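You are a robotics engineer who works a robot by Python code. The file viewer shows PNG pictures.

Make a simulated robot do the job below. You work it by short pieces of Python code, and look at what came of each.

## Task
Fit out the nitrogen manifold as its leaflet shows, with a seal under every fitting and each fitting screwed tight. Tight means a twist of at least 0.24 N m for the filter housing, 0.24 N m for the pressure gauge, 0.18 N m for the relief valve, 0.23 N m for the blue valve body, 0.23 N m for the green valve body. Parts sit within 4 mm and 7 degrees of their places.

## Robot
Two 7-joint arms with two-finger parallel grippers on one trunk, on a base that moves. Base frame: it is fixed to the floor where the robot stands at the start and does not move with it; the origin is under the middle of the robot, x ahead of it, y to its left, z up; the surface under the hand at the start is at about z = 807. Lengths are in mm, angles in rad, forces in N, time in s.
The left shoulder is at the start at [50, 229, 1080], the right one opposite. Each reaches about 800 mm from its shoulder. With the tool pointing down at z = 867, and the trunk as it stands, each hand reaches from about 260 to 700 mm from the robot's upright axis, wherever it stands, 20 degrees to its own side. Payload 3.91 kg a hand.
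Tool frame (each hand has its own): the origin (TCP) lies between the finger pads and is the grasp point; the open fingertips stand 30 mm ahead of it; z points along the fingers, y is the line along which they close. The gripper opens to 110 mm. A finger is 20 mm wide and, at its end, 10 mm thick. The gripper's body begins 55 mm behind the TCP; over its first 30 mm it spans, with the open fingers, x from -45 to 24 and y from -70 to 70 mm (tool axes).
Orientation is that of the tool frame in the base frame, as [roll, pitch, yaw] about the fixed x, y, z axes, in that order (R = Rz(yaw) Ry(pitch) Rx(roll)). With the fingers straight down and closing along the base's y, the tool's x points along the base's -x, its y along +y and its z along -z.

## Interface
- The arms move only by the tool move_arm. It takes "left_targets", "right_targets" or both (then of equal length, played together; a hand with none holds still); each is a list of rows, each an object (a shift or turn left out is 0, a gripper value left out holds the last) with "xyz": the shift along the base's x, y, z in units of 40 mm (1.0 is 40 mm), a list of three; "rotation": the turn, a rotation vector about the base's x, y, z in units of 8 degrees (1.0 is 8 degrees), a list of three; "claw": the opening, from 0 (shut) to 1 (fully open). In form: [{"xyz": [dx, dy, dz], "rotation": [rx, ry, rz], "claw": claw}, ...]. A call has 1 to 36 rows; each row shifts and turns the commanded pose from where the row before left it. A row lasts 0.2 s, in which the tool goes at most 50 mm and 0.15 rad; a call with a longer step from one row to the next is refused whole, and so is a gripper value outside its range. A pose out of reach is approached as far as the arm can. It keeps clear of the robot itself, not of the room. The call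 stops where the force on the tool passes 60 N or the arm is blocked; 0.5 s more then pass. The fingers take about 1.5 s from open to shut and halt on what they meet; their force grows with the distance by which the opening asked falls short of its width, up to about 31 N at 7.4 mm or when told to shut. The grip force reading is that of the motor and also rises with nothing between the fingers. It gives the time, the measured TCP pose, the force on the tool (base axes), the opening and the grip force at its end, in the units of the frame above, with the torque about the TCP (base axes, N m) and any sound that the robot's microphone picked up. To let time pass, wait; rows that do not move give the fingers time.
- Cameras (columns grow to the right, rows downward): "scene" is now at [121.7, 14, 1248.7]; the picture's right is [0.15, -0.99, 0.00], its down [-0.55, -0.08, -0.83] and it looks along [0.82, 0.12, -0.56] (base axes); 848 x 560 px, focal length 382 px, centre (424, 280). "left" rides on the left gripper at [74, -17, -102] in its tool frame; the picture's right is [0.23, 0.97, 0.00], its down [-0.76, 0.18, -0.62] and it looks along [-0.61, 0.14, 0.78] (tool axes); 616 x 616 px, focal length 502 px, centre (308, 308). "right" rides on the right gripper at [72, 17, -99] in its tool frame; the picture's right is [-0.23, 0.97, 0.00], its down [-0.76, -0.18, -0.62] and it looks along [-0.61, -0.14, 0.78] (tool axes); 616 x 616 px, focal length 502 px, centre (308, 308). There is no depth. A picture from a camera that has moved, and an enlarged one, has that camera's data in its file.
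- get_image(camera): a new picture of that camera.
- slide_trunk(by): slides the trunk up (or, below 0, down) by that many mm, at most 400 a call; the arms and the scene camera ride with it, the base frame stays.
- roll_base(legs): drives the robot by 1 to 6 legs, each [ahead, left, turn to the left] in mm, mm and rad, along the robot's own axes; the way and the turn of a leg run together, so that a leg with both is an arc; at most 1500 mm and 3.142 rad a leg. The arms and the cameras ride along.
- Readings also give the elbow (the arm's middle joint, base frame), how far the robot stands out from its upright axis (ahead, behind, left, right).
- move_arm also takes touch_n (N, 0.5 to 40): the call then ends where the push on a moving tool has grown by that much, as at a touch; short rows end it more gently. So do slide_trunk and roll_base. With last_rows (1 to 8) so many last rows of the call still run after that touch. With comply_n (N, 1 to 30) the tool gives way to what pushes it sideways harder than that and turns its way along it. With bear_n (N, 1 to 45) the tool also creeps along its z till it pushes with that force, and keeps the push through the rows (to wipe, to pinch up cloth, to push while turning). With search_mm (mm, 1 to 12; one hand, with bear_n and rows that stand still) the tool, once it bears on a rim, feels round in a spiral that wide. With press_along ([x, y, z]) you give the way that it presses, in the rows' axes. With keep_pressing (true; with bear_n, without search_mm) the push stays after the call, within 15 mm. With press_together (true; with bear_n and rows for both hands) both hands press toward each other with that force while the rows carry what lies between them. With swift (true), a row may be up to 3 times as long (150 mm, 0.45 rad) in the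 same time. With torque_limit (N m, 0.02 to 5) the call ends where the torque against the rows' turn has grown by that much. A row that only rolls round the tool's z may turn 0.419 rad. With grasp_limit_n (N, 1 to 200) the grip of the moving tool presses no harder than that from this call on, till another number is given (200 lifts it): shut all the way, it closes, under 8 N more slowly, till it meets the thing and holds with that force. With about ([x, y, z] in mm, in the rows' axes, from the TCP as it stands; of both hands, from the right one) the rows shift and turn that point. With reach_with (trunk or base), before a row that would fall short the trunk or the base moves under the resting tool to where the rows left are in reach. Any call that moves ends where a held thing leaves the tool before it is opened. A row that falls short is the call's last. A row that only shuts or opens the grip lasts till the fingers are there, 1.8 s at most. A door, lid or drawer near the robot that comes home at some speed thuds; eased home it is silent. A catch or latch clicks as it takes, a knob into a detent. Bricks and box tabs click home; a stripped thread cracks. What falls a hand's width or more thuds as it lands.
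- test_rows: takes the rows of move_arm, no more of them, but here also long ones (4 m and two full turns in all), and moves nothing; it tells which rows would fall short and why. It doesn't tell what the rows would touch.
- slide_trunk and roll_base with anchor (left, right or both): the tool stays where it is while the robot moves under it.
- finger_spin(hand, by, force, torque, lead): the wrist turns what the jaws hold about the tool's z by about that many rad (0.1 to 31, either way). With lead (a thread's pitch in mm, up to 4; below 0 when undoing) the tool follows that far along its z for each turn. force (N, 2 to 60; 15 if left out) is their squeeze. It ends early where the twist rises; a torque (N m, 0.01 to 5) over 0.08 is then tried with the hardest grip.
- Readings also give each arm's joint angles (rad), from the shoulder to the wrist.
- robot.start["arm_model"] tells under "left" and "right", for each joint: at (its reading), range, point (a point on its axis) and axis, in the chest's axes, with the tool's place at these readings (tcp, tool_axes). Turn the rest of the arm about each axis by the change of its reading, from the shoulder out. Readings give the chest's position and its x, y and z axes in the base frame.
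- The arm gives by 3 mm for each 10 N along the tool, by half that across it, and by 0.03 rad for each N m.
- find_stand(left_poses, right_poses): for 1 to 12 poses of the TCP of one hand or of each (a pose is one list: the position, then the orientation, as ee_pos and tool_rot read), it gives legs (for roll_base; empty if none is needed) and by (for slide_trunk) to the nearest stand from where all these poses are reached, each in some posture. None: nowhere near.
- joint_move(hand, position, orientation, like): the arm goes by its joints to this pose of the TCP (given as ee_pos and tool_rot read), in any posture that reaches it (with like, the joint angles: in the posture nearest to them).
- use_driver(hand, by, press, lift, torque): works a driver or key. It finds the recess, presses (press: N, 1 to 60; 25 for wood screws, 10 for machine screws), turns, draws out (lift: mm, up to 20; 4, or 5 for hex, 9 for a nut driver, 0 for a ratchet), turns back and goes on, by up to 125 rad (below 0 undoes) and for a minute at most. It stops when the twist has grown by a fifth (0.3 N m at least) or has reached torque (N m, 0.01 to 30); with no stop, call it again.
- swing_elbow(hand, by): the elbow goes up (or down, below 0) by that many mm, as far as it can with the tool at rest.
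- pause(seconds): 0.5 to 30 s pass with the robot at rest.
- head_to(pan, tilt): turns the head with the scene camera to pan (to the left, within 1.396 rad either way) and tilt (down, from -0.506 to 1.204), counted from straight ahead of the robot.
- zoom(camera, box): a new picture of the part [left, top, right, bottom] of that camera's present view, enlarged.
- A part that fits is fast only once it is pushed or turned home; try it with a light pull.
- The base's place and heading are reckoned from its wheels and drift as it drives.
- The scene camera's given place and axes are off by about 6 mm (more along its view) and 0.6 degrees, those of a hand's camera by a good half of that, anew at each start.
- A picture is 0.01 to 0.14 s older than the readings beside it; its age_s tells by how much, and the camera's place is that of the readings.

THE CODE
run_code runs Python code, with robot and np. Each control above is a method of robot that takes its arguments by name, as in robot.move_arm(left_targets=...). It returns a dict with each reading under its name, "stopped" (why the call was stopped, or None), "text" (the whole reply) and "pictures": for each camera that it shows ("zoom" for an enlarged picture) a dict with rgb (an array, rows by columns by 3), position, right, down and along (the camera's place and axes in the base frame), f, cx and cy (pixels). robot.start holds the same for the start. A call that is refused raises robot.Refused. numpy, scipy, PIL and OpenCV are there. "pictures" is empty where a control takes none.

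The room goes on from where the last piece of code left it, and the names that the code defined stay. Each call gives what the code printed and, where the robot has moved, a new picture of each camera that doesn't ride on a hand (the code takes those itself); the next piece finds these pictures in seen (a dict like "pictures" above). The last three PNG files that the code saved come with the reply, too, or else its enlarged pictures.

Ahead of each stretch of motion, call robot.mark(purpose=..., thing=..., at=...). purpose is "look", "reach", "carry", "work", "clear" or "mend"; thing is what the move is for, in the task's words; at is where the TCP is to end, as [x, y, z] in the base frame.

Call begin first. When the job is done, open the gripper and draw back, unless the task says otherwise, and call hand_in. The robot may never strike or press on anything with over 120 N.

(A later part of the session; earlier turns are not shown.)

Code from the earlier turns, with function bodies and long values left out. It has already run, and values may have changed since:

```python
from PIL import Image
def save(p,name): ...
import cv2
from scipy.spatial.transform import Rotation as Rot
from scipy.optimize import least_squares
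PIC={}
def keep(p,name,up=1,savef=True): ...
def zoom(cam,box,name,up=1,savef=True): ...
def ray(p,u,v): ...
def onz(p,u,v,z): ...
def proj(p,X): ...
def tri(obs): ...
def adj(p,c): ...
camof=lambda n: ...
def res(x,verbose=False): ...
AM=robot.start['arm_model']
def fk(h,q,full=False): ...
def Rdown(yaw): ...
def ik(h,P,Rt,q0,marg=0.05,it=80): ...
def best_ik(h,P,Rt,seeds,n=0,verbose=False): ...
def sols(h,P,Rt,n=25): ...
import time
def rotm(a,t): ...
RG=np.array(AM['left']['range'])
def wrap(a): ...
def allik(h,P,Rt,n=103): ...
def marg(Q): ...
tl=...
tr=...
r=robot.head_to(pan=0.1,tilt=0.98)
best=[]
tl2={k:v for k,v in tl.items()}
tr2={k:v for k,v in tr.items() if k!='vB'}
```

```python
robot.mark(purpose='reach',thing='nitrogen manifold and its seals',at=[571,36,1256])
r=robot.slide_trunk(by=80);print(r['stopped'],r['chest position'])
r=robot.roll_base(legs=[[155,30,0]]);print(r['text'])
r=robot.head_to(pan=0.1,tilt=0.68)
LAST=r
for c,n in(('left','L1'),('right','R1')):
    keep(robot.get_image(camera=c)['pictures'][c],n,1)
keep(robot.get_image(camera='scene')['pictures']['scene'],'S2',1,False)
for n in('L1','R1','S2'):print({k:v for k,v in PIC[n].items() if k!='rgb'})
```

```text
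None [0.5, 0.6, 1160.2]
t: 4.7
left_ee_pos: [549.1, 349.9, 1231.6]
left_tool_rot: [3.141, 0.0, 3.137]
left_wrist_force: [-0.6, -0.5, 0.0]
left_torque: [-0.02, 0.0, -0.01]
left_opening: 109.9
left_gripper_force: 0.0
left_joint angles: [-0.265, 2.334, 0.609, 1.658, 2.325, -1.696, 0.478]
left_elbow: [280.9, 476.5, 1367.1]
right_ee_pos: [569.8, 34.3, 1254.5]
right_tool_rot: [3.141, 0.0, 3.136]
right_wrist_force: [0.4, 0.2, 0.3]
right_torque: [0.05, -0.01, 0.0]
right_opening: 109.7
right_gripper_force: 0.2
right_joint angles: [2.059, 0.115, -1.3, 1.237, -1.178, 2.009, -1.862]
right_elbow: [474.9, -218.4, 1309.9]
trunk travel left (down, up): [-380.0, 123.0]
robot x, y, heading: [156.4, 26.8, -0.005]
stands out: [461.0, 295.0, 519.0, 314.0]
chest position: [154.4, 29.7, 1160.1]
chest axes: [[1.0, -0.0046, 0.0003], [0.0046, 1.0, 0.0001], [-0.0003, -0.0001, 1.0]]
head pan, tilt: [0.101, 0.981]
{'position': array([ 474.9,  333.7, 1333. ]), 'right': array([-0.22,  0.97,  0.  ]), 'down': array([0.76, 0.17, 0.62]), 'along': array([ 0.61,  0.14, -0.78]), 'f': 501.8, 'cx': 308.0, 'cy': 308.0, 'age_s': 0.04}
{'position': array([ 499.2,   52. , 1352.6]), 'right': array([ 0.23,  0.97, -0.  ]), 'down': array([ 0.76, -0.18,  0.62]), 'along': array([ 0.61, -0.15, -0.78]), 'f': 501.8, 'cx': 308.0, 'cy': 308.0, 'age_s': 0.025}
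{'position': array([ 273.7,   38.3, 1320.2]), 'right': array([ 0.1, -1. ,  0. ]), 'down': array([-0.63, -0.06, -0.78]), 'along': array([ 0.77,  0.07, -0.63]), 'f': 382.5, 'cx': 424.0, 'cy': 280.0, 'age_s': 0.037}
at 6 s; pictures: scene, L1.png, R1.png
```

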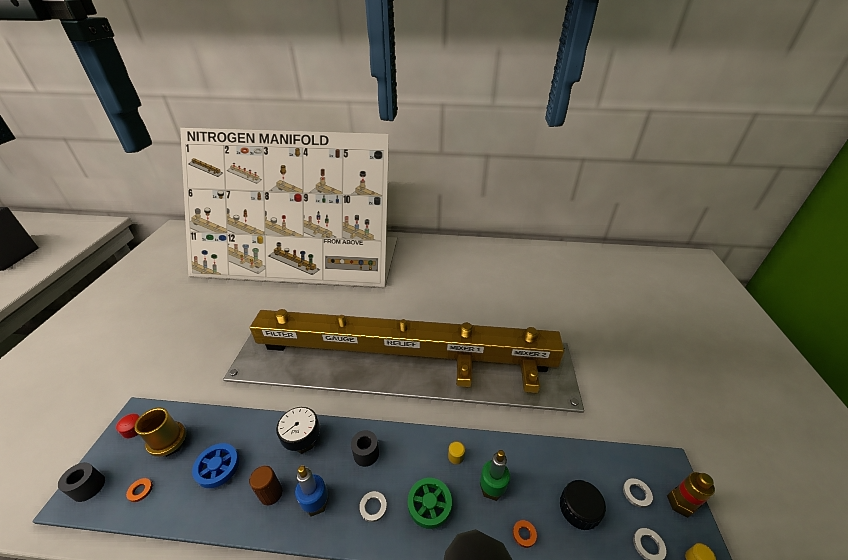

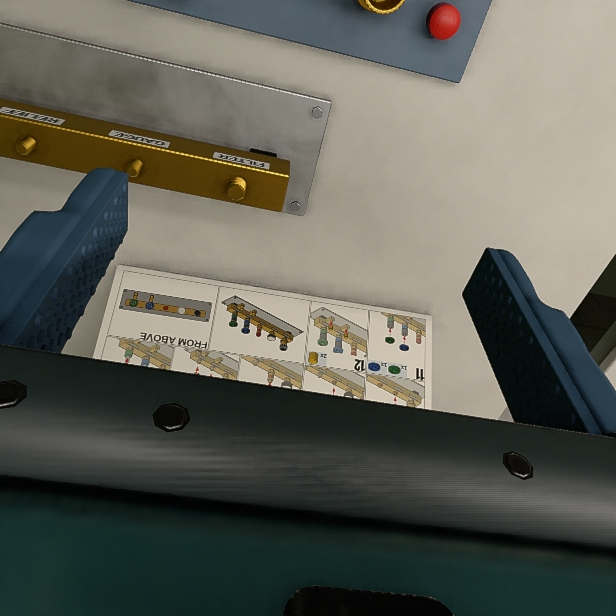

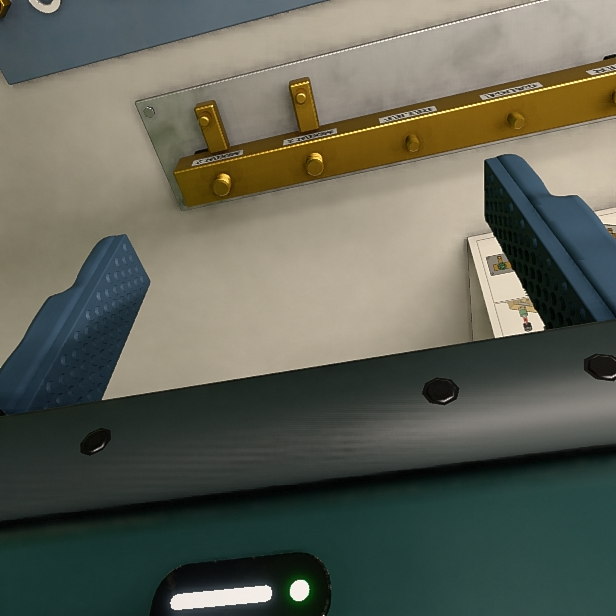

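```python
def orth(M):
    U,_,Vt=np.linalg.svd(M);return U@Vt
MR={'left':orth(np.array([[0.2267,0.97395,0],[-0.7621,0.1773,-0.6227],[-0.6065,0.1413,0.78245]]).T),
    'right':orth(np.array([[-0.2267,0.97395,0],[-0.7621,-0.1773,-0.6227],[-0.6065,-0.1413,0.78245]]).T)}
MT={'left':np.array([74.4,-16.6,-102.1]),'right':np.array([71.6,17.4,-98.6])}
def camR(p): return orth(np.array([p['right'],p['down'],p['along']]).T)
def pose_of(p,h):
    R=camR(p)@MR[h].T;return p['position']-R@MT[h],R
def pose(h): return pose_of(robot.get_image(camera=h)['pictures'][h],h)
def rv(R,R0=None): return Rot.from_matrix(R@(Rdown(0) if R0 is None else R0).T).as_rotvec()
CLAW={'left':1.0,'right':1.0}
def path(h,way,R1=None,claw=None,v=42,n=None,start=None,rfrac=(0,1),cfrac=(0,.7),rnd=35):
    """rows along a rounded polyline, eased at both ends"""
    P,R=pose(h) if start is None else start
    W=[P]+[np.array(w,float) for w in way];pts=[W[0]]
    for i in range(1,len(W)-1):
        a,b,c=W[i-1:i+2];la,lc=np.linalg.norm(a-b),np.linalg.norm(c-b)
        if min(la,lc)<1e-6: continue
        A=b+(a-b)/la*min(rnd,la*.5);C=b+(c-b)/lc*min(rnd,lc*.5)
        for t in np.linspace(0,1,9):pts.append((1-t)**2*A+2*t*(1-t)*b+t*t*C)
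    pts.append(W[-1]);pts=np.array(pts);s=np.r_[0,np.cumsum(np.linalg.norm(np.diff(pts,axis=0),axis=1))]
    w=np.zeros(3) if R1 is None else Rot.from_matrix(R1@R.T).as_rotvec()
    def prof(n):
        k=np.arange(n)+.5;g=np.minimum(1,np.minimum(k/1.8,(n-k)/2.6));return np.r_[0,np.cumsum(g)/g.sum()]
    def rot(u): return np.clip((u-rfrac[0])/(rfrac[1]-rfrac[0]),0,1)
    if n is None:
        n=1
        while n<36 and (np.diff(prof(n)).max()*s[-1]>v or np.diff(rot(prof(n))).max()*np.linalg.norm(w)>0.135):n+=1
    u=prof(n);X=np.stack([np.interp(u*s[-1],s,pts[:,k]) for k in range(3)],1);ru=rot(u);rows=[]
    for i in range(n):
        row={'xyz':((X[i+1]-X[i])/40).tolist(),'rotation':(np.degrees(w*(ru[i+1]-ru[i]))/8).tolist()}
        if claw is not None:
            f=np.clip(((i+1)/n-cfrac[0])/(cfrac[1]-cfrac[0]),0,1);row['claw']=float(CLAW[h]+(claw/110-CLAW[h])*f)
        rows.append(row)
    return rows
def brief(r,h):
    P,R=pose(h)
    print(f"[{h}] t={r['t']} stop={r['stopped']} P={P} tilt={np.degrees(rv(R))} F={r[h+'_wrist_force']} T={r[h+'_torque']} open={r[h+'_opening']} gf={r[h+'_gripper_force']} q={np.round(r[h+'_joint angles'],2)} chest={r['chest position'][2]}")
    known=('t:','left_','right_','trunk travel','robot x','stands out','chest ','head pan')
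    for l in r['text'].split('\n'):
        if not l.startswith(known) or 'mean' in l and l.startswith(h):print('   >',l)
READ=[]
def run(rowsd,quiet=False,**kw):
    global LAST
    r=robot.move_arm(**{h+'_targets':rows for h,rows in rowsd.items()},**kw);LAST=r
    for h,rows in rowsd.items():
        for row in rows:
            if 'claw' in row:CLAW[h]=row['claw']
        if not quiet:brief(r,h)
        READ.append((h,np.array(r[h+'_ee_pos']),np.array(r[h+'_tool_rot']),pose(h)))
    return r
def go(h,way,R1=None,claw=None,v=42,pk={},**kw): return run({h:path(h,way,R1,claw,v,**pk)},**kw)
def both(L,Rr):
    n=max(len(path('left',**L)),len(path('right',**Rr)))
    return {'left':path('left',n=n,**L),'right':path('right',n=n,**Rr)}
for h in('left','right'):
    P,R=pose(h);print(P,rv(R))
rows=both(dict(way=[[460,400,1050]],R1=Rdown(0),claw=60),dict(way=[[460,-170,1050]],R1=Rdown(0),claw=60))
print(robot.test_rows(left_targets=rows['left'],right_targets=rows['right'])['text'])
for way in ([[450,416,1000],[450,416,825],[450,416,950],[700,213,950],[700,213,880]],[[459,117,1000],[459,117,825],[459,117,950],[700,315,950],[700,315,880]],[[480,-134,1000],[480,-134,830]]):
    print(robot.test_rows(left_targets=path('left',way,v=49))['text'])
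for way in ([[450,-205,1000],[450,-205,825],[450,-205,950],[700,-90,950],[700,-90,880]],[[447,-64,1000],[447,-64,825],[447,-64,950],[700,112,950],[700,112,880]],[[440,-250,1000],[440,-250,825]]):
    print(robot.test_rows(right_targets=path('right',way,v=49))['text'])
```

```text
[ 549.34  350.13 1230.9 ] [ 0.  0. -0.]
[ 570.88   34.13 1254.14] [-0.   -0.   -0.01]
every row is in reach
every row is in reach
left hand would fall short: row 9, 10, 11 (row 9: joint 1, 2 at its end (1 is at the shoulder); short by 43.0 mm and 0.0 rad; another posture of the arm reaches the last pose; with reach_with the robot looks for a place from which the rows are in reach)
left hand would fall short: row 7, 8, 9, 10, 11, 12, 13, 16 (row 7: joint 2 at its end (1 is at the shoulder); short by 35.0 mm and 0.0 rad; another posture of the arm reaches the last pose; with reach_with the robot looks for a place from which the rows are in reach)
every row is in reach
every row is in reach
every row is in reach
at 6 s; pictures: scene
```

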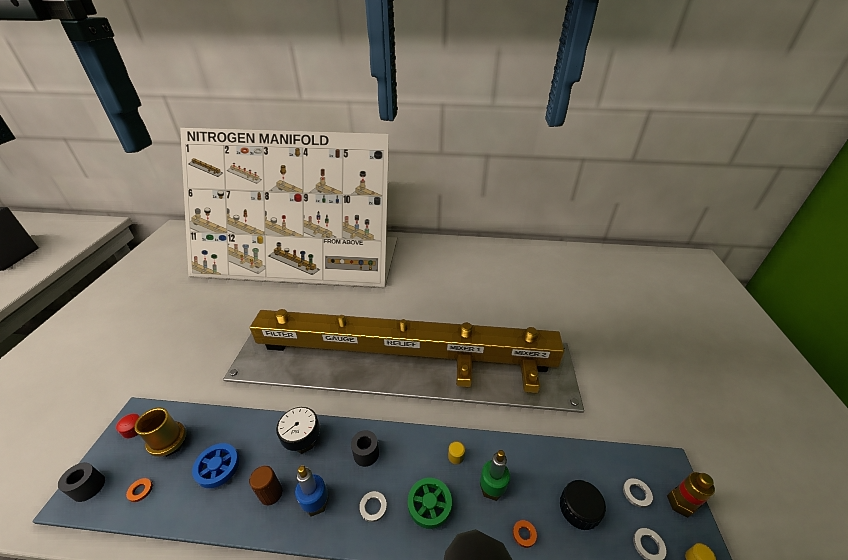

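```python
def mosaic(cam,name,k=4,rows=3):
    base=robot.get_image(camera=cam)['pictures'][cam];H,W=base['rgb'].shape[:2]
    w,hh=W/k,H/k;img=np.zeros((H*rows,W*k,3),np.uint8);chk=[]
    for j in range(rows):
        for i in range(k):
            p=robot.zoom(camera=cam,box=[i*w,j*hh,(i+1)*w,(j+1)*hh])['pictures']['zoom']
            img[j*H:(j+1)*H,i*W:(i+1)*W]=p['rgb'];chk.append((p['f'],p['cx']+i*W,p['cy']+j*H))
    chk=np.array(chk);q=dict(base);q['rgb']=img;q['f'],q['cx'],q['cy']=chk.mean(0);q['cam']=cam
    if np.ptp(chk,axis=0).max()>0.3:print('mosaic mismatch',chk)
    PIC[name]=q;return q
t0=time.time();q=mosaic('left','L1m');print(time.time()-t0,q['f'],q['cx'],q['cy'])
mosaic('right','R1m');mosaic('scene','S2m',4,4)
def show(name,box=None,out=None,w=1300):
    im=Image.fromarray(PIC[name]['rgb'])
    if box: im=im.crop(box)
    s=w/im.width;im=im.resize((w,int(im.height*s)),Image.LANCZOS);im.save((out or name)+'.png');return s
show('R1m',(400,200,2464,1000),w=1600);show('S2m',(0,1100,3392,2240),w=1696)
Q=allik('left',np.array([460,400,1060])-[155,30,1160],Rdown(0));Q=Q[Q[:,5]<0]
print(np.c_[Q,marg(Q)][::3])
```

```text
5.68923020362854 2007.2000000000005 1232.0 1232.0
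[[ 0.08  2.47 -0.25  2.23  2.31 -1.    0.27  0.09]
 [ 0.21  1.99 -0.1   2.23  1.98 -1.42  0.56  0.28]
 [ 0.25  1.65  0.05  2.23  1.82 -1.76  0.67  0.25]
 [ 0.13  1.6   0.2   2.23  1.8  -1.81  0.69  0.2 ]
 [-0.02  1.59  0.35  2.23  1.79 -1.82  0.69  0.19]
 [-0.17  1.58  0.5   2.23  1.79 -1.83  0.69  0.18]
 [-0.32  1.58  0.65  2.23  1.79 -1.83  0.69  0.18]
 [-0.47  1.58  0.8   2.23  1.79 -1.83  0.69  0.18]
 [-0.62  1.58  0.95  2.23  1.79 -1.83  0.69  0.17]
 [-0.77  1.58  1.1   2.23  1.79 -1.83  0.69  0.17]
 [-0.92  1.58  1.25  2.23  1.79 -1.83  0.69  0.17]
 [-1.07  1.58  1.41  2.23  1.79 -1.84  0.69  0.09]
 [ 2.85  1.56 -2.51  2.23  1.79 -1.83  0.69  0.06]
 [ 2.7   1.56 -2.36  2.23  1.79 -1.83  0.69  0.18]
 [ 2.55  1.56 -2.21  2.23  1.79 -1.83  0.69  0.17]
 [ 2.4   1.56 -2.06  2.23  1.79 -1.83  0.69  0.17]
 [ 2.25  1.57 -1.91  2.23  1.79 -1.83  0.69  0.17]
 [ 2.1   1.57 -1.76  2.23  1.79 -1.84  0.69  0.17]
 [ 1.95  1.57 -1.61  2.23  1.78 -1.84  0.69  0.17]
 [ 1.8   1.57 -1.46  2.23  1.78 -1.84  0.69  0.17]
 [ 1.65  1.57 -1.31  2.23  1.78 -1.84  0.69  0.17]
 [ 1.5   1.56 -1.15  2.23  1.78 -1.84  0.69  0.17]
 [ 1.35  1.56 -1.    2.23  1.78 -1.84  0.69  0.17]
 [ 1.2   1.56 -0.85  2.23  1.78 -1.84  0.69  0.17]
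 [ 1.05  1.56 -0.7   2.23  1.78 -1.84  0.69  0.16]
 [ 0.9   1.56 -0.55  2.23  1.78 -1.84  0.69  0.16]
 [ 0.75  1.56 -0.4   2.23  1.78 -1.85  0.69  0.16]
 [ 0.6   1.55 -0.25  2.23  1.78 -1.86  0.7   0.15]
 [ 0.46  1.52 -0.1   2.23  1.77 -1.88  0.7   0.12]
 [ 2.6  -0.38  2.26  2.23 -2.33 -0.98 -1.26  0.02]
 [ 2.75 -0.24  2.41  2.23 -2.55 -0.85 -1.07  0.16]]
at 6 s; pictures: R1m.png, S2m.png
```

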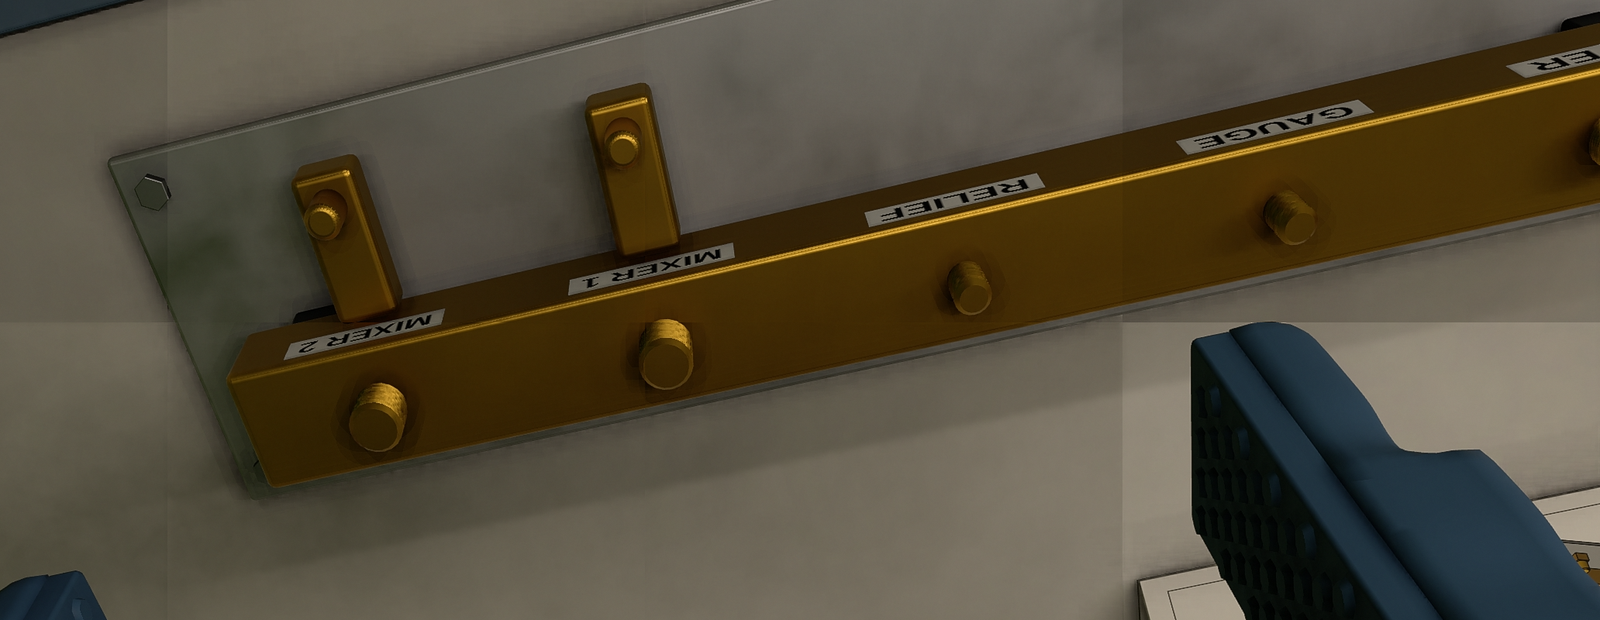

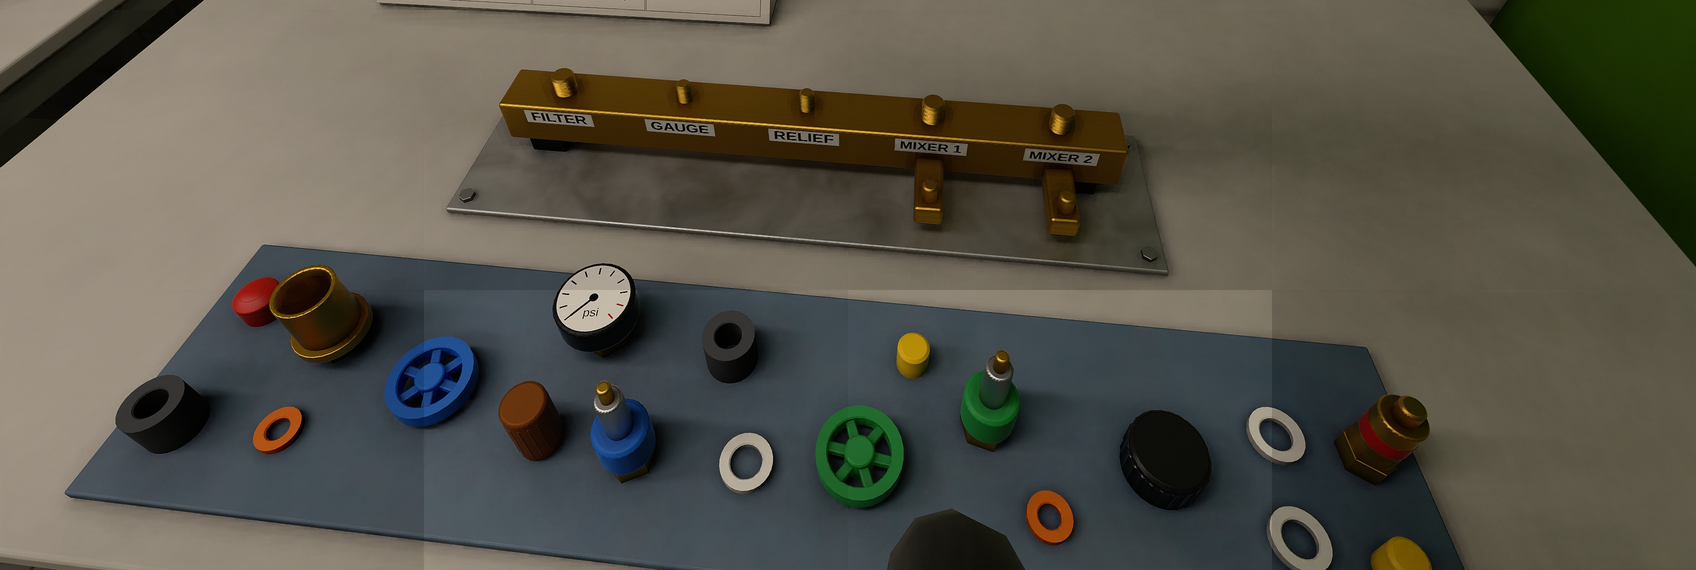

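```python
CH=np.array([155,30,1160.])
tgt=np.array([455,410,1000.])
Q=allik('left',tgt-CH,Rdown(0));Q=Q[(Q[:,5]<0)&(Q[:,1]<1.55)&(Q[:,1]>0.2)]
print(np.c_[Q,marg(Q)][::2])
q0=np.array(LAST['left_joint angles'])
for q1 in (Q[np.argmin(np.abs(Q[:,2]+1.2))],Q[np.argmin(np.abs(Q[:,2]+0.8))]):
    print(q1)
    for t in np.linspace(0,1,7):
        T,R,pts,_=fk('left',q0+(q1-q0)*t,True);print('  ',(T+CH).round(),np.degrees(rv(R)).round(),(pts[3]+CH).round())
```

```text
[[-0.09  1.31  0.35  2.27  1.53 -1.93  0.63  0.07]
 [-0.24  1.38  0.45  2.27  1.56 -1.85  0.64  0.16]
 [-0.36  1.42  0.55  2.27  1.58 -1.8   0.64  0.2 ]
 [-0.48  1.44  0.65  2.27  1.6  -1.78  0.63  0.23]
 [-0.59  1.46  0.75  2.27  1.6  -1.75  0.63  0.24]
 [-0.7   1.47  0.85  2.27  1.61 -1.74  0.63  0.24]
 [-0.8   1.48  0.95  2.27  1.62 -1.72  0.63  0.24]
 [-0.91  1.49  1.05  2.27  1.62 -1.71  0.63  0.24]
 [-1.02  1.49  1.15  2.27  1.63 -1.7   0.63  0.14]
 [-1.12  1.49  1.25  2.27  1.63 -1.69  0.63  0.03]]
[-0.09  1.31  0.35  2.27  1.53 -1.93  0.63]
   [ 549.  352. 1232.] [-0. -0.  0.] [ 279.  476. 1370.]
   [ 529.  394. 1193.] [1. 2. 2.] [ 264.  511. 1332.]
   [ 509.  422. 1151.] [1. 3. 3.] [ 250.  538. 1289.]
   [ 491.  436. 1109.] [2. 4. 3.] [ 238.  557. 1241.]
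   [ 476.  438. 1068.] [1. 4. 2.] [ 228.  567. 1189.]
   [ 464.  429. 1031.] [1. 3. 1.] [ 221.  568. 1136.]
   [ 455.  410. 1000.] [0. 0. 0.] [ 217.  560. 1084.]
[-0.09  1.31  0.35  2.27  1.53 -1.93  0.63]
   [ 549.  352. 1232.] [-0. -0.  0.] [ 279.  476. 1370.]
   [ 529.  394. 1193.] [1. 2. 2.] [ 264.  511. 1332.]
   [ 509.  422. 1151.] [1. 3. 3.] [ 250.  538. 1289.]
   [ 491.  436. 1109.] [2. 4. 3.] [ 238.  557. 1241.]
   [ 476.  438. 1068.] [1. 4. 2.] [ 228.  567. 1189.]
   [ 464.  429. 1031.] [1. 3. 1.] [ 221.  568. 1136.]
   [ 455.  410. 1000.] [0. 0. 0.] [ 217.  560. 1084.]
at 6 s; pictures: none, as the robot has not moved
```

```python
def trows(h,way):
    P,R=pose(h);rows=[]
    for w in way:
        w=np.array(w,float);rows.append({'xyz':((w-P)/40).tolist()});P=w
    return robot.test_rows(**{h+'_targets':rows})['text']
print(trows('left',[[450,416,1000],[450,416,825],[450,416,940],[700,213,940],[700,213,880],[700,213,940],[459,117,940],[459,117,825],[459,117,940],[700,315,940],[700,315,880]]))
print(trows('left',[[450,416,1000],[450,416,825],[450,416,940],[700,213,940],[700,315,960],[480,-134,940],[480,-134,830],[480,-134,940],[700,315,990]]))
print(trows('left',[[450,416,1000],[450,416,825],[450,416,940],[700,213,940],[445,480,940],[445,480,830],[445,480,1000],[700,11,1000],[700,11,920]]))
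print(trows('right',[[450,-205,1000],[450,-205,825],[450,-205,950],[700,-90,950],[700,-90,880],[700,-90,950],[447,-64,950],[447,-64,825],[447,-64,950],[700,112,980],[522,140,950],[522,140,830],[522,140,1000],[700,-90,1000]]))
```

```text
every row is in reach
every row is in reach
every row is in reach
every row is in reach
at 6 s; pictures: scene
```

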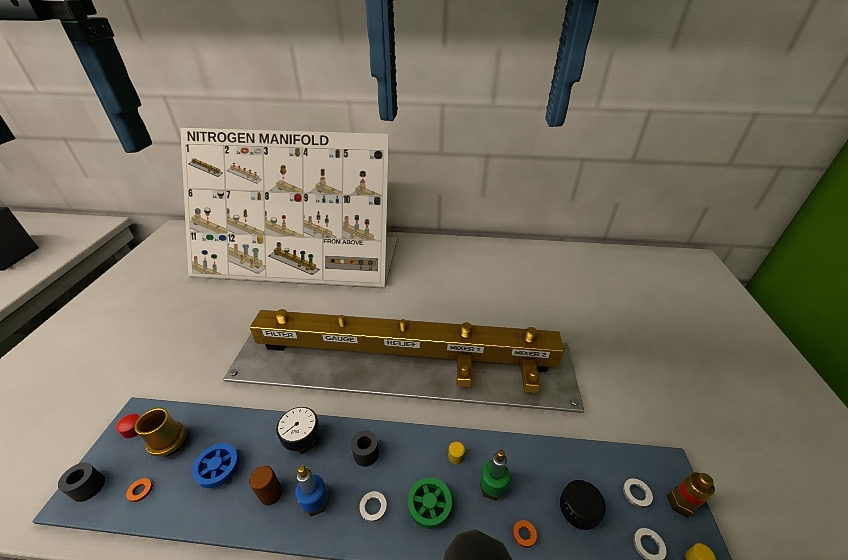

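```python
robot.mark(purpose='reach',thing='orange seal (left hand) and white seal (right hand)',at=[450,416,1060])
r=run(both(dict(way=[[465,400,1060]],R1=Rdown(0),claw=90),dict(way=[[470,-150,1060]],R1=Rdown(0),claw=90)))
mosaic('left','L2m');mosaic('right','R2m');show('L2m',w=1232);show('R2m',w=1232)
```

```text
[left] t=8.3 stop=None P=[ 465.15  402.02 1060.48] tilt=[-0.1  -0.16 -0.23] F=[-0.6, -0.4, -0.4] T=[0.01, -0.01, -0.01] open=90.4 gf=0.1 q=[ 0.17  1.64  0.13  2.21  1.81 -1.77  0.66] chest=1158.8
   > left joints allow a turn about the tool's z of: [3.665, -2.793]
   > right joints allow a turn about the tool's z of: [5.061, -1.222]
[right] t=8.3 stop=None P=[ 470.03 -151.85 1062.8 ] tilt=[0.19 0.28 0.35] F=[0.6, -0.5, -0.4] T=[-0.01, -0.03, -0.02] open=90.1 gf=0.1 q=[ 1.93  0.95 -1.6   2.3  -1.23  1.62 -1.8 ] chest=1158.8
   > left joints allow a turn about the tool's z of: [3.665, -2.793]
   > right joints allow a turn about the tool's z of: [5.061, -1.222]
at 8 s; pictures: scene, L2m.png, R2m.png
```

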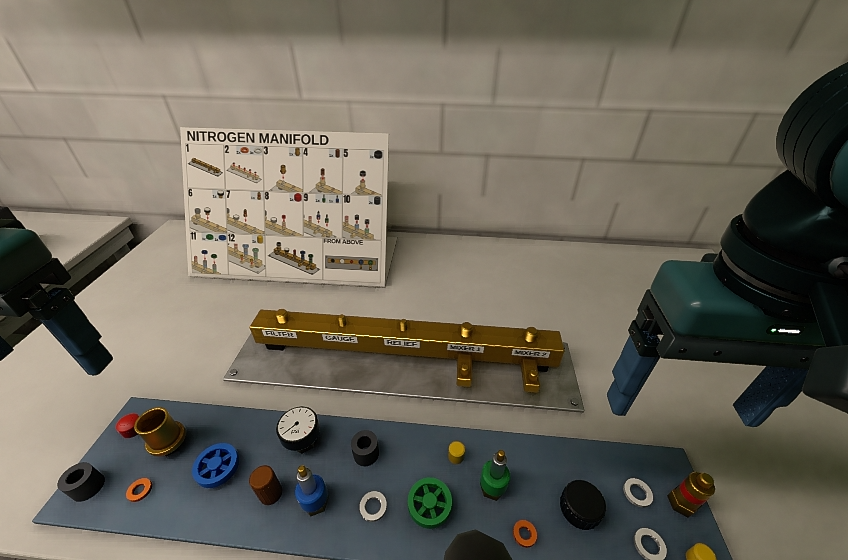

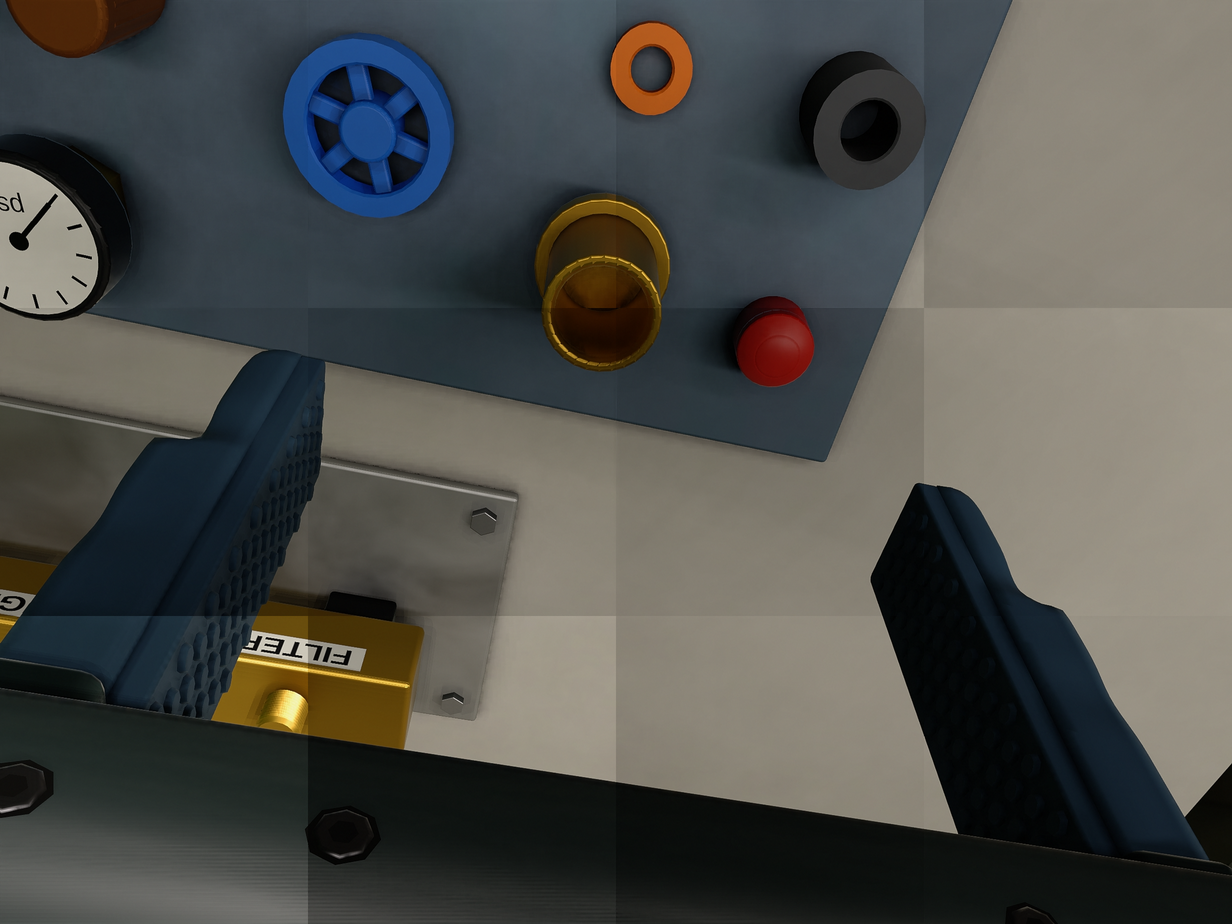

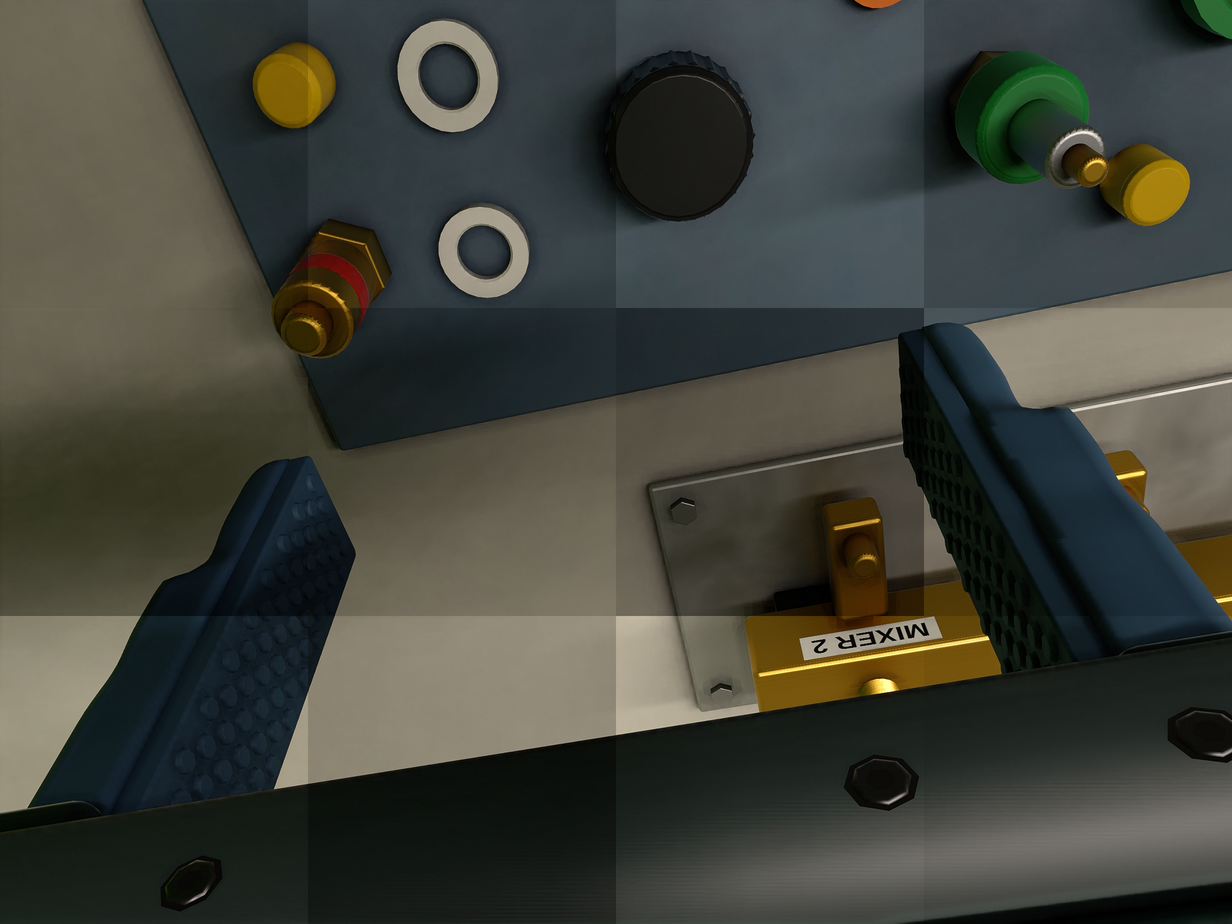

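```python
from scipy.ndimage import map_coordinates,gaussian_filter
DL={'left':np.zeros(6),'right':np.zeros(6),'scene':np.zeros(6)}  # mount correction in camera axes: mm, deg
FS={'left':1.0,'right':1.0,'scene':1.0}
def cor(p,d=None,fs=None):
    d=DL[p['cam']] if d is None else d;q=dict(p);R=camR(p)
    q['position']=p['position']+R@d[:3];R=R@Rot.from_rotvec(np.radians(d[3:6])).as_matrix()
    q['right'],q['down'],q['along']=R.T;q['f']=p['f']*(FS[p['cam']] if fs is None else fs);return q
def circ(c,r,th,B=None):
    B=np.eye(3) if B is None else B
    return np.array(c)+r*(np.cos(th)[:,None]*B[:,0]+np.sin(th)[:,None]*B[:,1])
def onplane(p,uv,c,nrm):
    d=p['along']+np.outer((uv[:,0]-p['cx'])/p['f'],p['right'])+np.outer((uv[:,1]-p['cy'])/p['f'],p['down'])
    t=((np.array(c)-p['position'])@nrm)/(d@nrm);return p['position']+d*t[:,None]
def samp(img,uv):
    return np.stack([map_coordinates(img[...,k],[uv[...,1]-.5,uv[...,0]-.5],order=1,mode='nearest') for k in range(3)],-1)
def fitc(p,c,r,S=3.0,arc=(0,360),B=None,fixr=False,rs=(0.94,1.06),win=0.35,sig=1.0,extra=(),sign=0):
    """p corrected picture. fits a circle in the plane through c. arc in degrees about B's z. returns centre, r, rms, inlier share, points"""
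    B=np.eye(3) if B is None else B;c=np.array(c,float)
    arcs=arc if isinstance(arc[0],(tuple,list)) else [arc]
    th=np.concatenate([np.radians(np.arange(a,b,3.)) for a,b in arcs])
    uv=proj(p,circ(c,r*1.15+S+2,np.linspace(0,6.28,30),B));H,W=p['rgb'].shape[:2]
    x0,y0=np.clip(uv.min(0)-10,0,None).astype(int);x1,y1=np.clip(uv.max(0)+10,0,[W,H]).astype(int)
    img=gaussian_filter(np.sqrt(p['rgb'][y0:y1,x0:x1].astype(float)+4),(sig,sig,0));off=np.array([x0,y0])
    mmpp=np.linalg.norm(c-p['position'])/p['f'];h=max(mmpp*1.2,0.08)
    def mag(d): 
        return np.linalg.norm(d,axis=-1) if sign==0 else np.clip(sign*d.sum(-1)/1.7,0,None)
    if S>0:
        best=(-1,);st=max(0.25,S/12);g=np.arange(-S,S+1e-6,st);DX,DY=[a.ravel() for a in np.meshgrid(g,g)]
        sh=DX[:,None]*B[:,0]+DY[:,None]*B[:,1];hh=max(h,st*.8)
        for s in([1] if fixr else np.linspace(rs[0],rs[1],max(2,int(r*(rs[1]-rs[0])/st)+2))):
            sc=0
            for rr in(r,)+tuple(extra):
                a=samp(img,proj(p,circ(c,rr*s+hh,th[::2],B)[None]+sh[:,None])-off);b=samp(img,proj(p,circ(c,rr*s-hh,th[::2],B)[None]+sh[:,None])-off)
                sc=sc+np.sqrt(mag(a-b)).mean(1)
            i=sc.argmax()
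            if sc[i]>best[0]:best=(sc[i],c+sh[i],r*s)
        c,r=best[1:]
    for w in(win*1.6,win,win):
        w=max(w,2.5*mmpp);t=np.linspace(-w,w,41)
        pts=np.stack([circ(c,r+k,th,B) for k in t],1);dr=circ([0,0,0],h,th,B)[:,None]
        g=mag(samp(img,proj(p,pts+dr)-off)-samp(img,proj(p,pts-dr)-off))
        i=g.argmax(1);ii=np.clip(i,1,39);a,b,d=[g[np.arange(len(th)),ii+k] for k in(-1,0,1)]
        e=t[ii]+(t[1]-t[0])*np.clip(.5*(a-d)/np.minimum(a-2*b+d,-1e-9),-1,1)
        E=circ(c,1,th,B)-c;E=c+E*(r+e)[:,None];U=proj(p,E)
        ok=(i>0)&(i<40)&(b>0.15*np.median(b))&(U[:,0]>3)&(U[:,1]>3)&(U[:,0]<W-3)&(U[:,1]<H-3)
        L=((E-c)@B)[ok,:2]
        if ok.sum()<8: return dict(c=c,r=r,rms=9,inl=0,U=U[ok],B=B)
        f=lambda x:np.linalg.norm(L-x[:2],axis=1)-(r if fixr else x[2])
        s=least_squares(f,[0,0,r],loss='cauchy',f_scale=max(0.05,mmpp*.5));c=c+B[:,:2]@s.x[:2];r=r if fixr else s.x[2]
    inl=np.abs(s.fun)<max(0.12,1.2*mmpp)
    return dict(c=c,r=r,rms=np.sqrt(np.mean(s.fun[inl]**2)) if inl.any() else 9,inl=inl.sum()/len(th),U=U[ok][inl],B=B)
def tile(p,fits,size=420,pad=1.5,extra=[]):
    th=np.linspace(0,2*np.pi,72);uv=np.vstack([proj(p,circ(f['c'],f['r'],th,f.get('B'))) for f in fits])
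    m=(uv.max(0)+uv.min(0))/2;hw=np.ptp(uv,axis=0).max()/2*pad;s=size/2/hw
    M=np.array([[s,0,size/2-.5-s*(m[0]-.5)],[0,s,size/2-.5-s*(m[1]-.5)]]);im=cv2.warpAffine(p['rgb'],M,(size,size),flags=cv2.INTER_CUBIC)
    im=(255*(im/255.)**.7).astype(np.uint8)
    T=lambda U:((U-m)*s+size/2-.5)
    for f in list(fits)+list(extra):
        for u in T(proj(p,circ(f['c'],f['r'],th,f.get('B')))):cv2.circle(im,tuple((u*16).astype(int)),13,f.get('col',(255,0,255)),-1,cv2.LINE_AA,4)
        u=T(proj(p,f['c'][None]))[0];cv2.circle(im,tuple((u*16).astype(int)),24,(0,255,255),-1,cv2.LINE_AA,4)
    return im
def sheet(ts,name,cols=4):
    ts=list(ts);ims=[]
    for lab,im in ts:
        im=im.copy();cv2.putText(im,lab,(4,16),0,.5,(255,255,0),1,cv2.LINE_AA);ims.append(im)
    cols=min(cols,len(ims))
    while len(ims)%cols:ims.append(ims[0]*0)
    Image.fromarray(np.vstack([np.hstack(ims[i:i+cols]) for i in range(0,len(ims),cols)])).save(name+'.png')
for n,c in(('L0','left'),('R0','right'),('S0','scene'),('m1','scene'),('m2','scene'),('p1','scene'),('p2','scene'),('p3','scene')):PIC[n]['cam']=c
# rough triangulation with the hand cameras alone
for k,a,b in [('orangeL',('L0',776,250),('L2m',651*2,68*2)),('sleeveL',('L0',933,297),('L2m',869*2,129*2)),('housing',('L0',742,426),('L2m',602*2,313*2)),('boltL',('L1m',317*4,112*4),('L2m',484*2,522*2)),('whiteRN',('R0',191,230),('R2m',447*2,76*2)),('whiteRF',('R0',236,345),('R2m',483*2,251*2)),('boltR',('R1m',149.5*4,112*4),('R2m',682*2,511*2))]:
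    print(k,*tri([a,b]))
```

```text
orangeL [450.46 410.59 798.62] [0.23 0.23]
sleeveL [448.74 480.76 817.57] [0.1 0.1]
housing [512.78 408.83 851.21] [0.41 0.41]
boltL [633.03 381.29 802.61] [1.61 1.61]
whiteRN [ 448.11 -202.87  794.46] [1.33 1.33]
whiteRF [ 504.63 -208.04  795.33] [1.3 1.3]
boltR [ 628.89 -156.59  795.98] [1.63 1.63]
at 8 s; pictures: none, as the robot has not moved
```

```python
robot.mark(purpose='reach',thing='orange seal (left hand) and white seal (right hand)',at=[451,411,935])
r=run(both(dict(way=[[451,411,935]],R1=Rdown(0),claw=60),dict(way=[[448,-203,935]],R1=Rdown(0),claw=60)))
mosaic('left','L3m');mosaic('right','R3m');show('L3m',w=1232);show('R3m',w=1232)
```

```text
[left] t=10.2 stop=None P=[453.25 409.22 932.99] tilt=[ 0.18  0.05 -0.15] F=[-0.2, -0.8, 0.2] T=[-0.01, -0.01, 0.0] open=60.4 gf=0.0 q=[-0.36  1.28  0.37  2.28  1.36 -1.75  0.59] chest=1158.5
   > left joints allow a turn about the tool's z of: [3.491, -2.443]
   > right joints allow a turn about the tool's z of: [4.887, -1.047]
[right] t=10.2 stop=None P=[ 448.34 -200.45  933.24] tilt=[-0.06 -0.1  -0.12] F=[0.2, -0.4, -0.1] T=[0.01, 0.01, -0.01] open=60.0 gf=0.0 q=[ 1.68  1.17 -1.84  2.44 -1.68  1.43 -1.87] chest=1158.5
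   > left joints allow a turn about the tool's z of: [3.491, -2.443]
   > right joints allow a turn about the tool's z of: [4.887, -1.047]
at 10 s; pictures: scene, L3m.png, R3m.png
```

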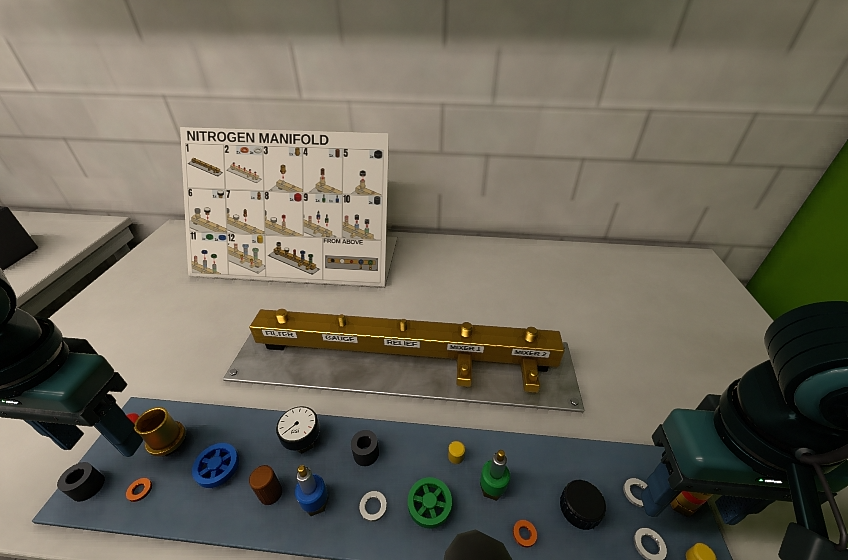

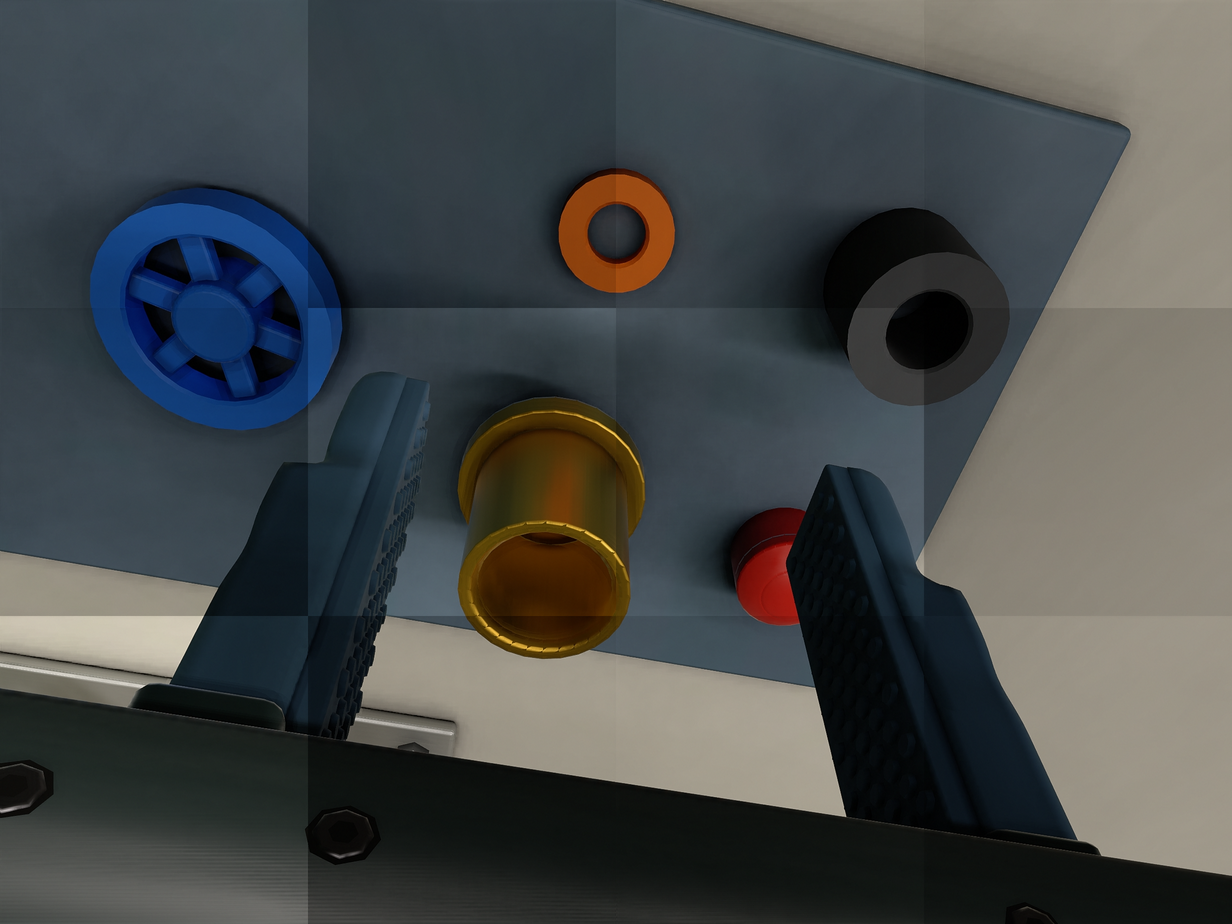

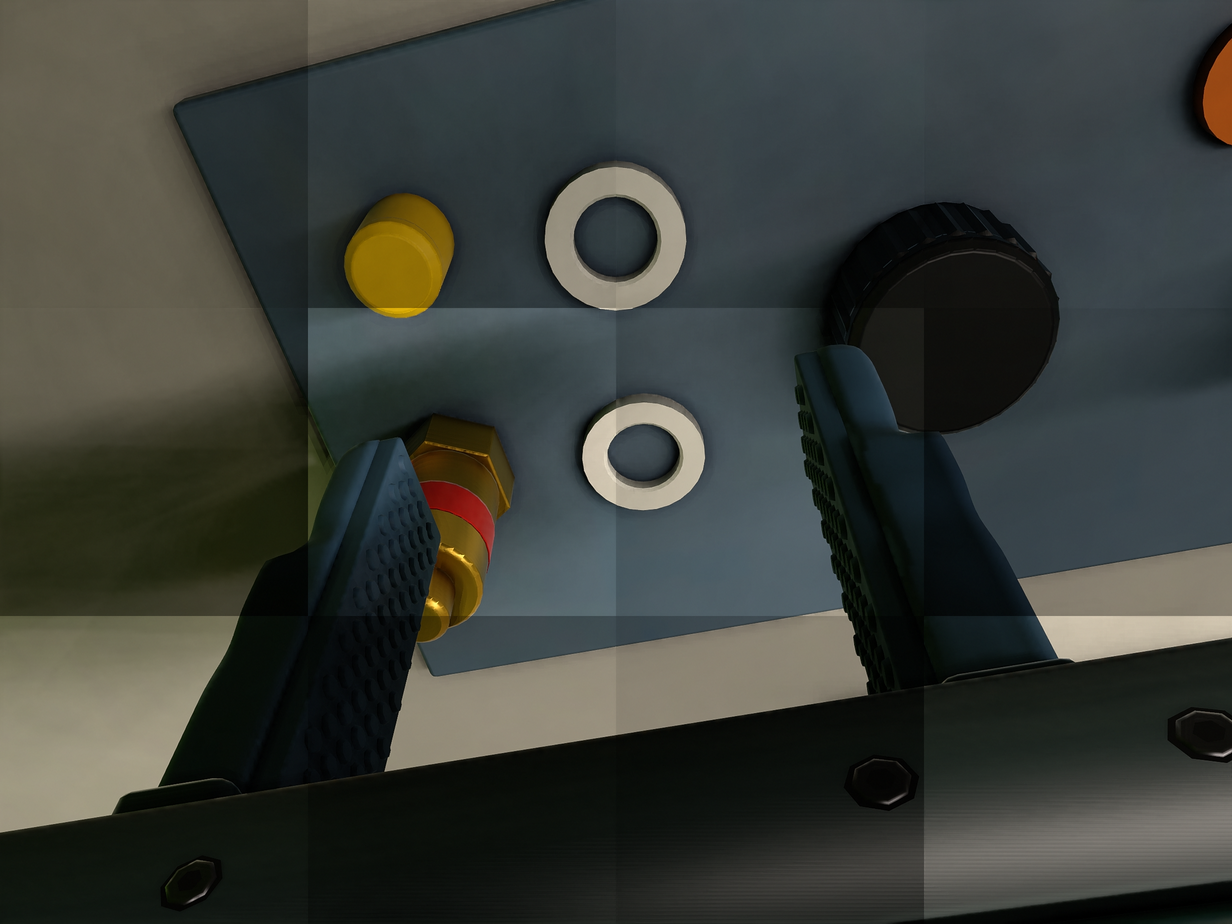

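```python
# features: name -> centre, radius (top faces)
FE={'orangeL':[450.5,410.6,797,14.5],'sleeveL':[448.7,480.8,819,18],'wheelB':[485,325,808,29],'housing':[512.8,408.8,852,20.5],
    'whiteRN':[448,-203,795,17.3],'whiteRF':[504.6,-208,795,17.3],'cap':[480,-132,815,23],'yellowR':[438.5,-249.5,811,10.5]}
CO={}  # (pic,feature)-> (u,v,ratio)
def obs_from(p,f):
    u,v=proj(p,f['c'][None])[0];return (u,v,f['r']/abs(p['position'][2]-f['c'][2]))
def measure(pn,k,uv=None,S=3,store=True,**kw):
    p=cor(PIC[pn]);c=np.array(FE[k][:3],float)
    if uv is not None:c=onz(p,uv[0],uv[1],c[2])
    f=fitc(p,c,FE[k][3],S=S,**kw)
    if store:CO[pn,k]=obs_from(p,f)
    print(pn,k,f['c'],round(f['r'],2),'rms %.2f inl %.2f'%(f['rms'],f['inl']))
    return (pn+' '+k,tile(p,[f]))
ts=[]
for pn,k,uv in[('L0','orangeL',(776,250)),('L2m','orangeL',(1302,137)),('L3m','orangeL',(1234,466)),('L0','sleeveL',(933,297)),('L2m','sleeveL',(1738,258)),('L3m','sleeveL',(1858,658)),('L0','wheelB',(572,294)),('L2m','wheelB',(736,260)),('L3m','wheelB',(426,636)),('L0','housing',(742,426)),('L2m','housing',(1204,626)),('L3m','housing',(1090,1178))]:
    ts.append(measure(pn,k,uv,S=1.5))
sheet(ts,'fitL');ts=[]
for pn,k,uv in[('R0','whiteRN',(191,230)),('R2m','whiteRN',(894,152)),('R3m','whiteRN',(1231,476)),('R0','whiteRF',(236,345)),('R2m','whiteRF',(966,502)),('R3m','whiteRF',(1287,914)),('R0','cap',(351,277)),('R2m','cap',(1368,292)),('R3m','cap',(1914,684)),('R0','yellowR',(78,243)),('R2m','yellowR',(576,180)),('R3m','yellowR',(786,538))]:
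    ts.append(measure(pn,k,uv,S=1.5))
sheet(ts,'fitR')
```

```text
L0 orangeL [451.06 410.99 797.  ] 13.38 rms 0.10 inl 1.00
L2m orangeL [451.53 410.88 797.  ] 13.35 rms 0.03 inl 1.00
L3m orangeL [452.97 410.5  797.  ] 13.53 rms 0.03 inl 0.99
L0 sleeveL [449.13 480.7  819.  ] 17.48 rms 0.14 inl 0.97
L2m sleeveL [449.31 480.74 819.  ] 17.57 rms 0.04 inl 0.98
L3m sleeveL [451.44 481.89 819.  ] 17.94 rms 0.04 inl 0.97
L0 wheelB [487.6  325.24 808.  ] 26.82 rms 0.11 inl 1.00
L2m wheelB [488.12 324.05 808.  ] 26.92 rms 0.06 inl 0.97
L3m wheelB [490.71 321.97 808.  ] 27.46 rms 0.07 inl 0.97
L0 housing [512.7  409.37 852.  ] 18.99 rms 0.17 inl 0.57
L2m housing [513.78 408.68 852.  ] 19.1 rms 0.07 inl 0.94
L3m housing [517.95 408.26 852.  ] 19.74 rms 0.07 inl 0.89
R0 whiteRN [ 447.49 -202.76  795.  ] 16.31 rms 0.12 inl 0.99
R2m whiteRN [ 449.99 -202.43  795.  ] 16.28 rms 0.04 inl 1.00
R3m whiteRN [ 452.21 -200.85  795.  ] 16.41 rms 0.04 inl 0.99
R0 whiteRF [ 504.07 -208.22  795.  ] 16.33 rms 0.15 inl 1.00
R2m whiteRF [ 507.03 -208.06  795.  ] 16.28 rms 0.04 inl 1.00
R3m whiteRF [ 509.69 -206.64  795.  ] 16.4 rms 0.04 inl 0.98
R0 cap [ 478.49 -131.81  815.  ] 23.55 rms 0.28 inl 0.67
R2m cap [ 482.58 -132.2   815.  ] 23.3 rms 0.08 inl 0.77
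R3m cap [ 486.49 -129.49  815.  ] 21.67 rms 0.06 inl 0.67
R0 yellowR [ 437.67 -249.55  811.  ] 10.55 rms 0.15 inl 0.91
R2m yellowR [ 440.24 -249.98  811.  ] 10.66 rms 0.05 inl 0.90
R3m yellowR [ 442.1  -248.86  811.  ] 10.71 rms 0.04 inl 0.89
at 10 s; pictures: fitL.png, fitR.png
```

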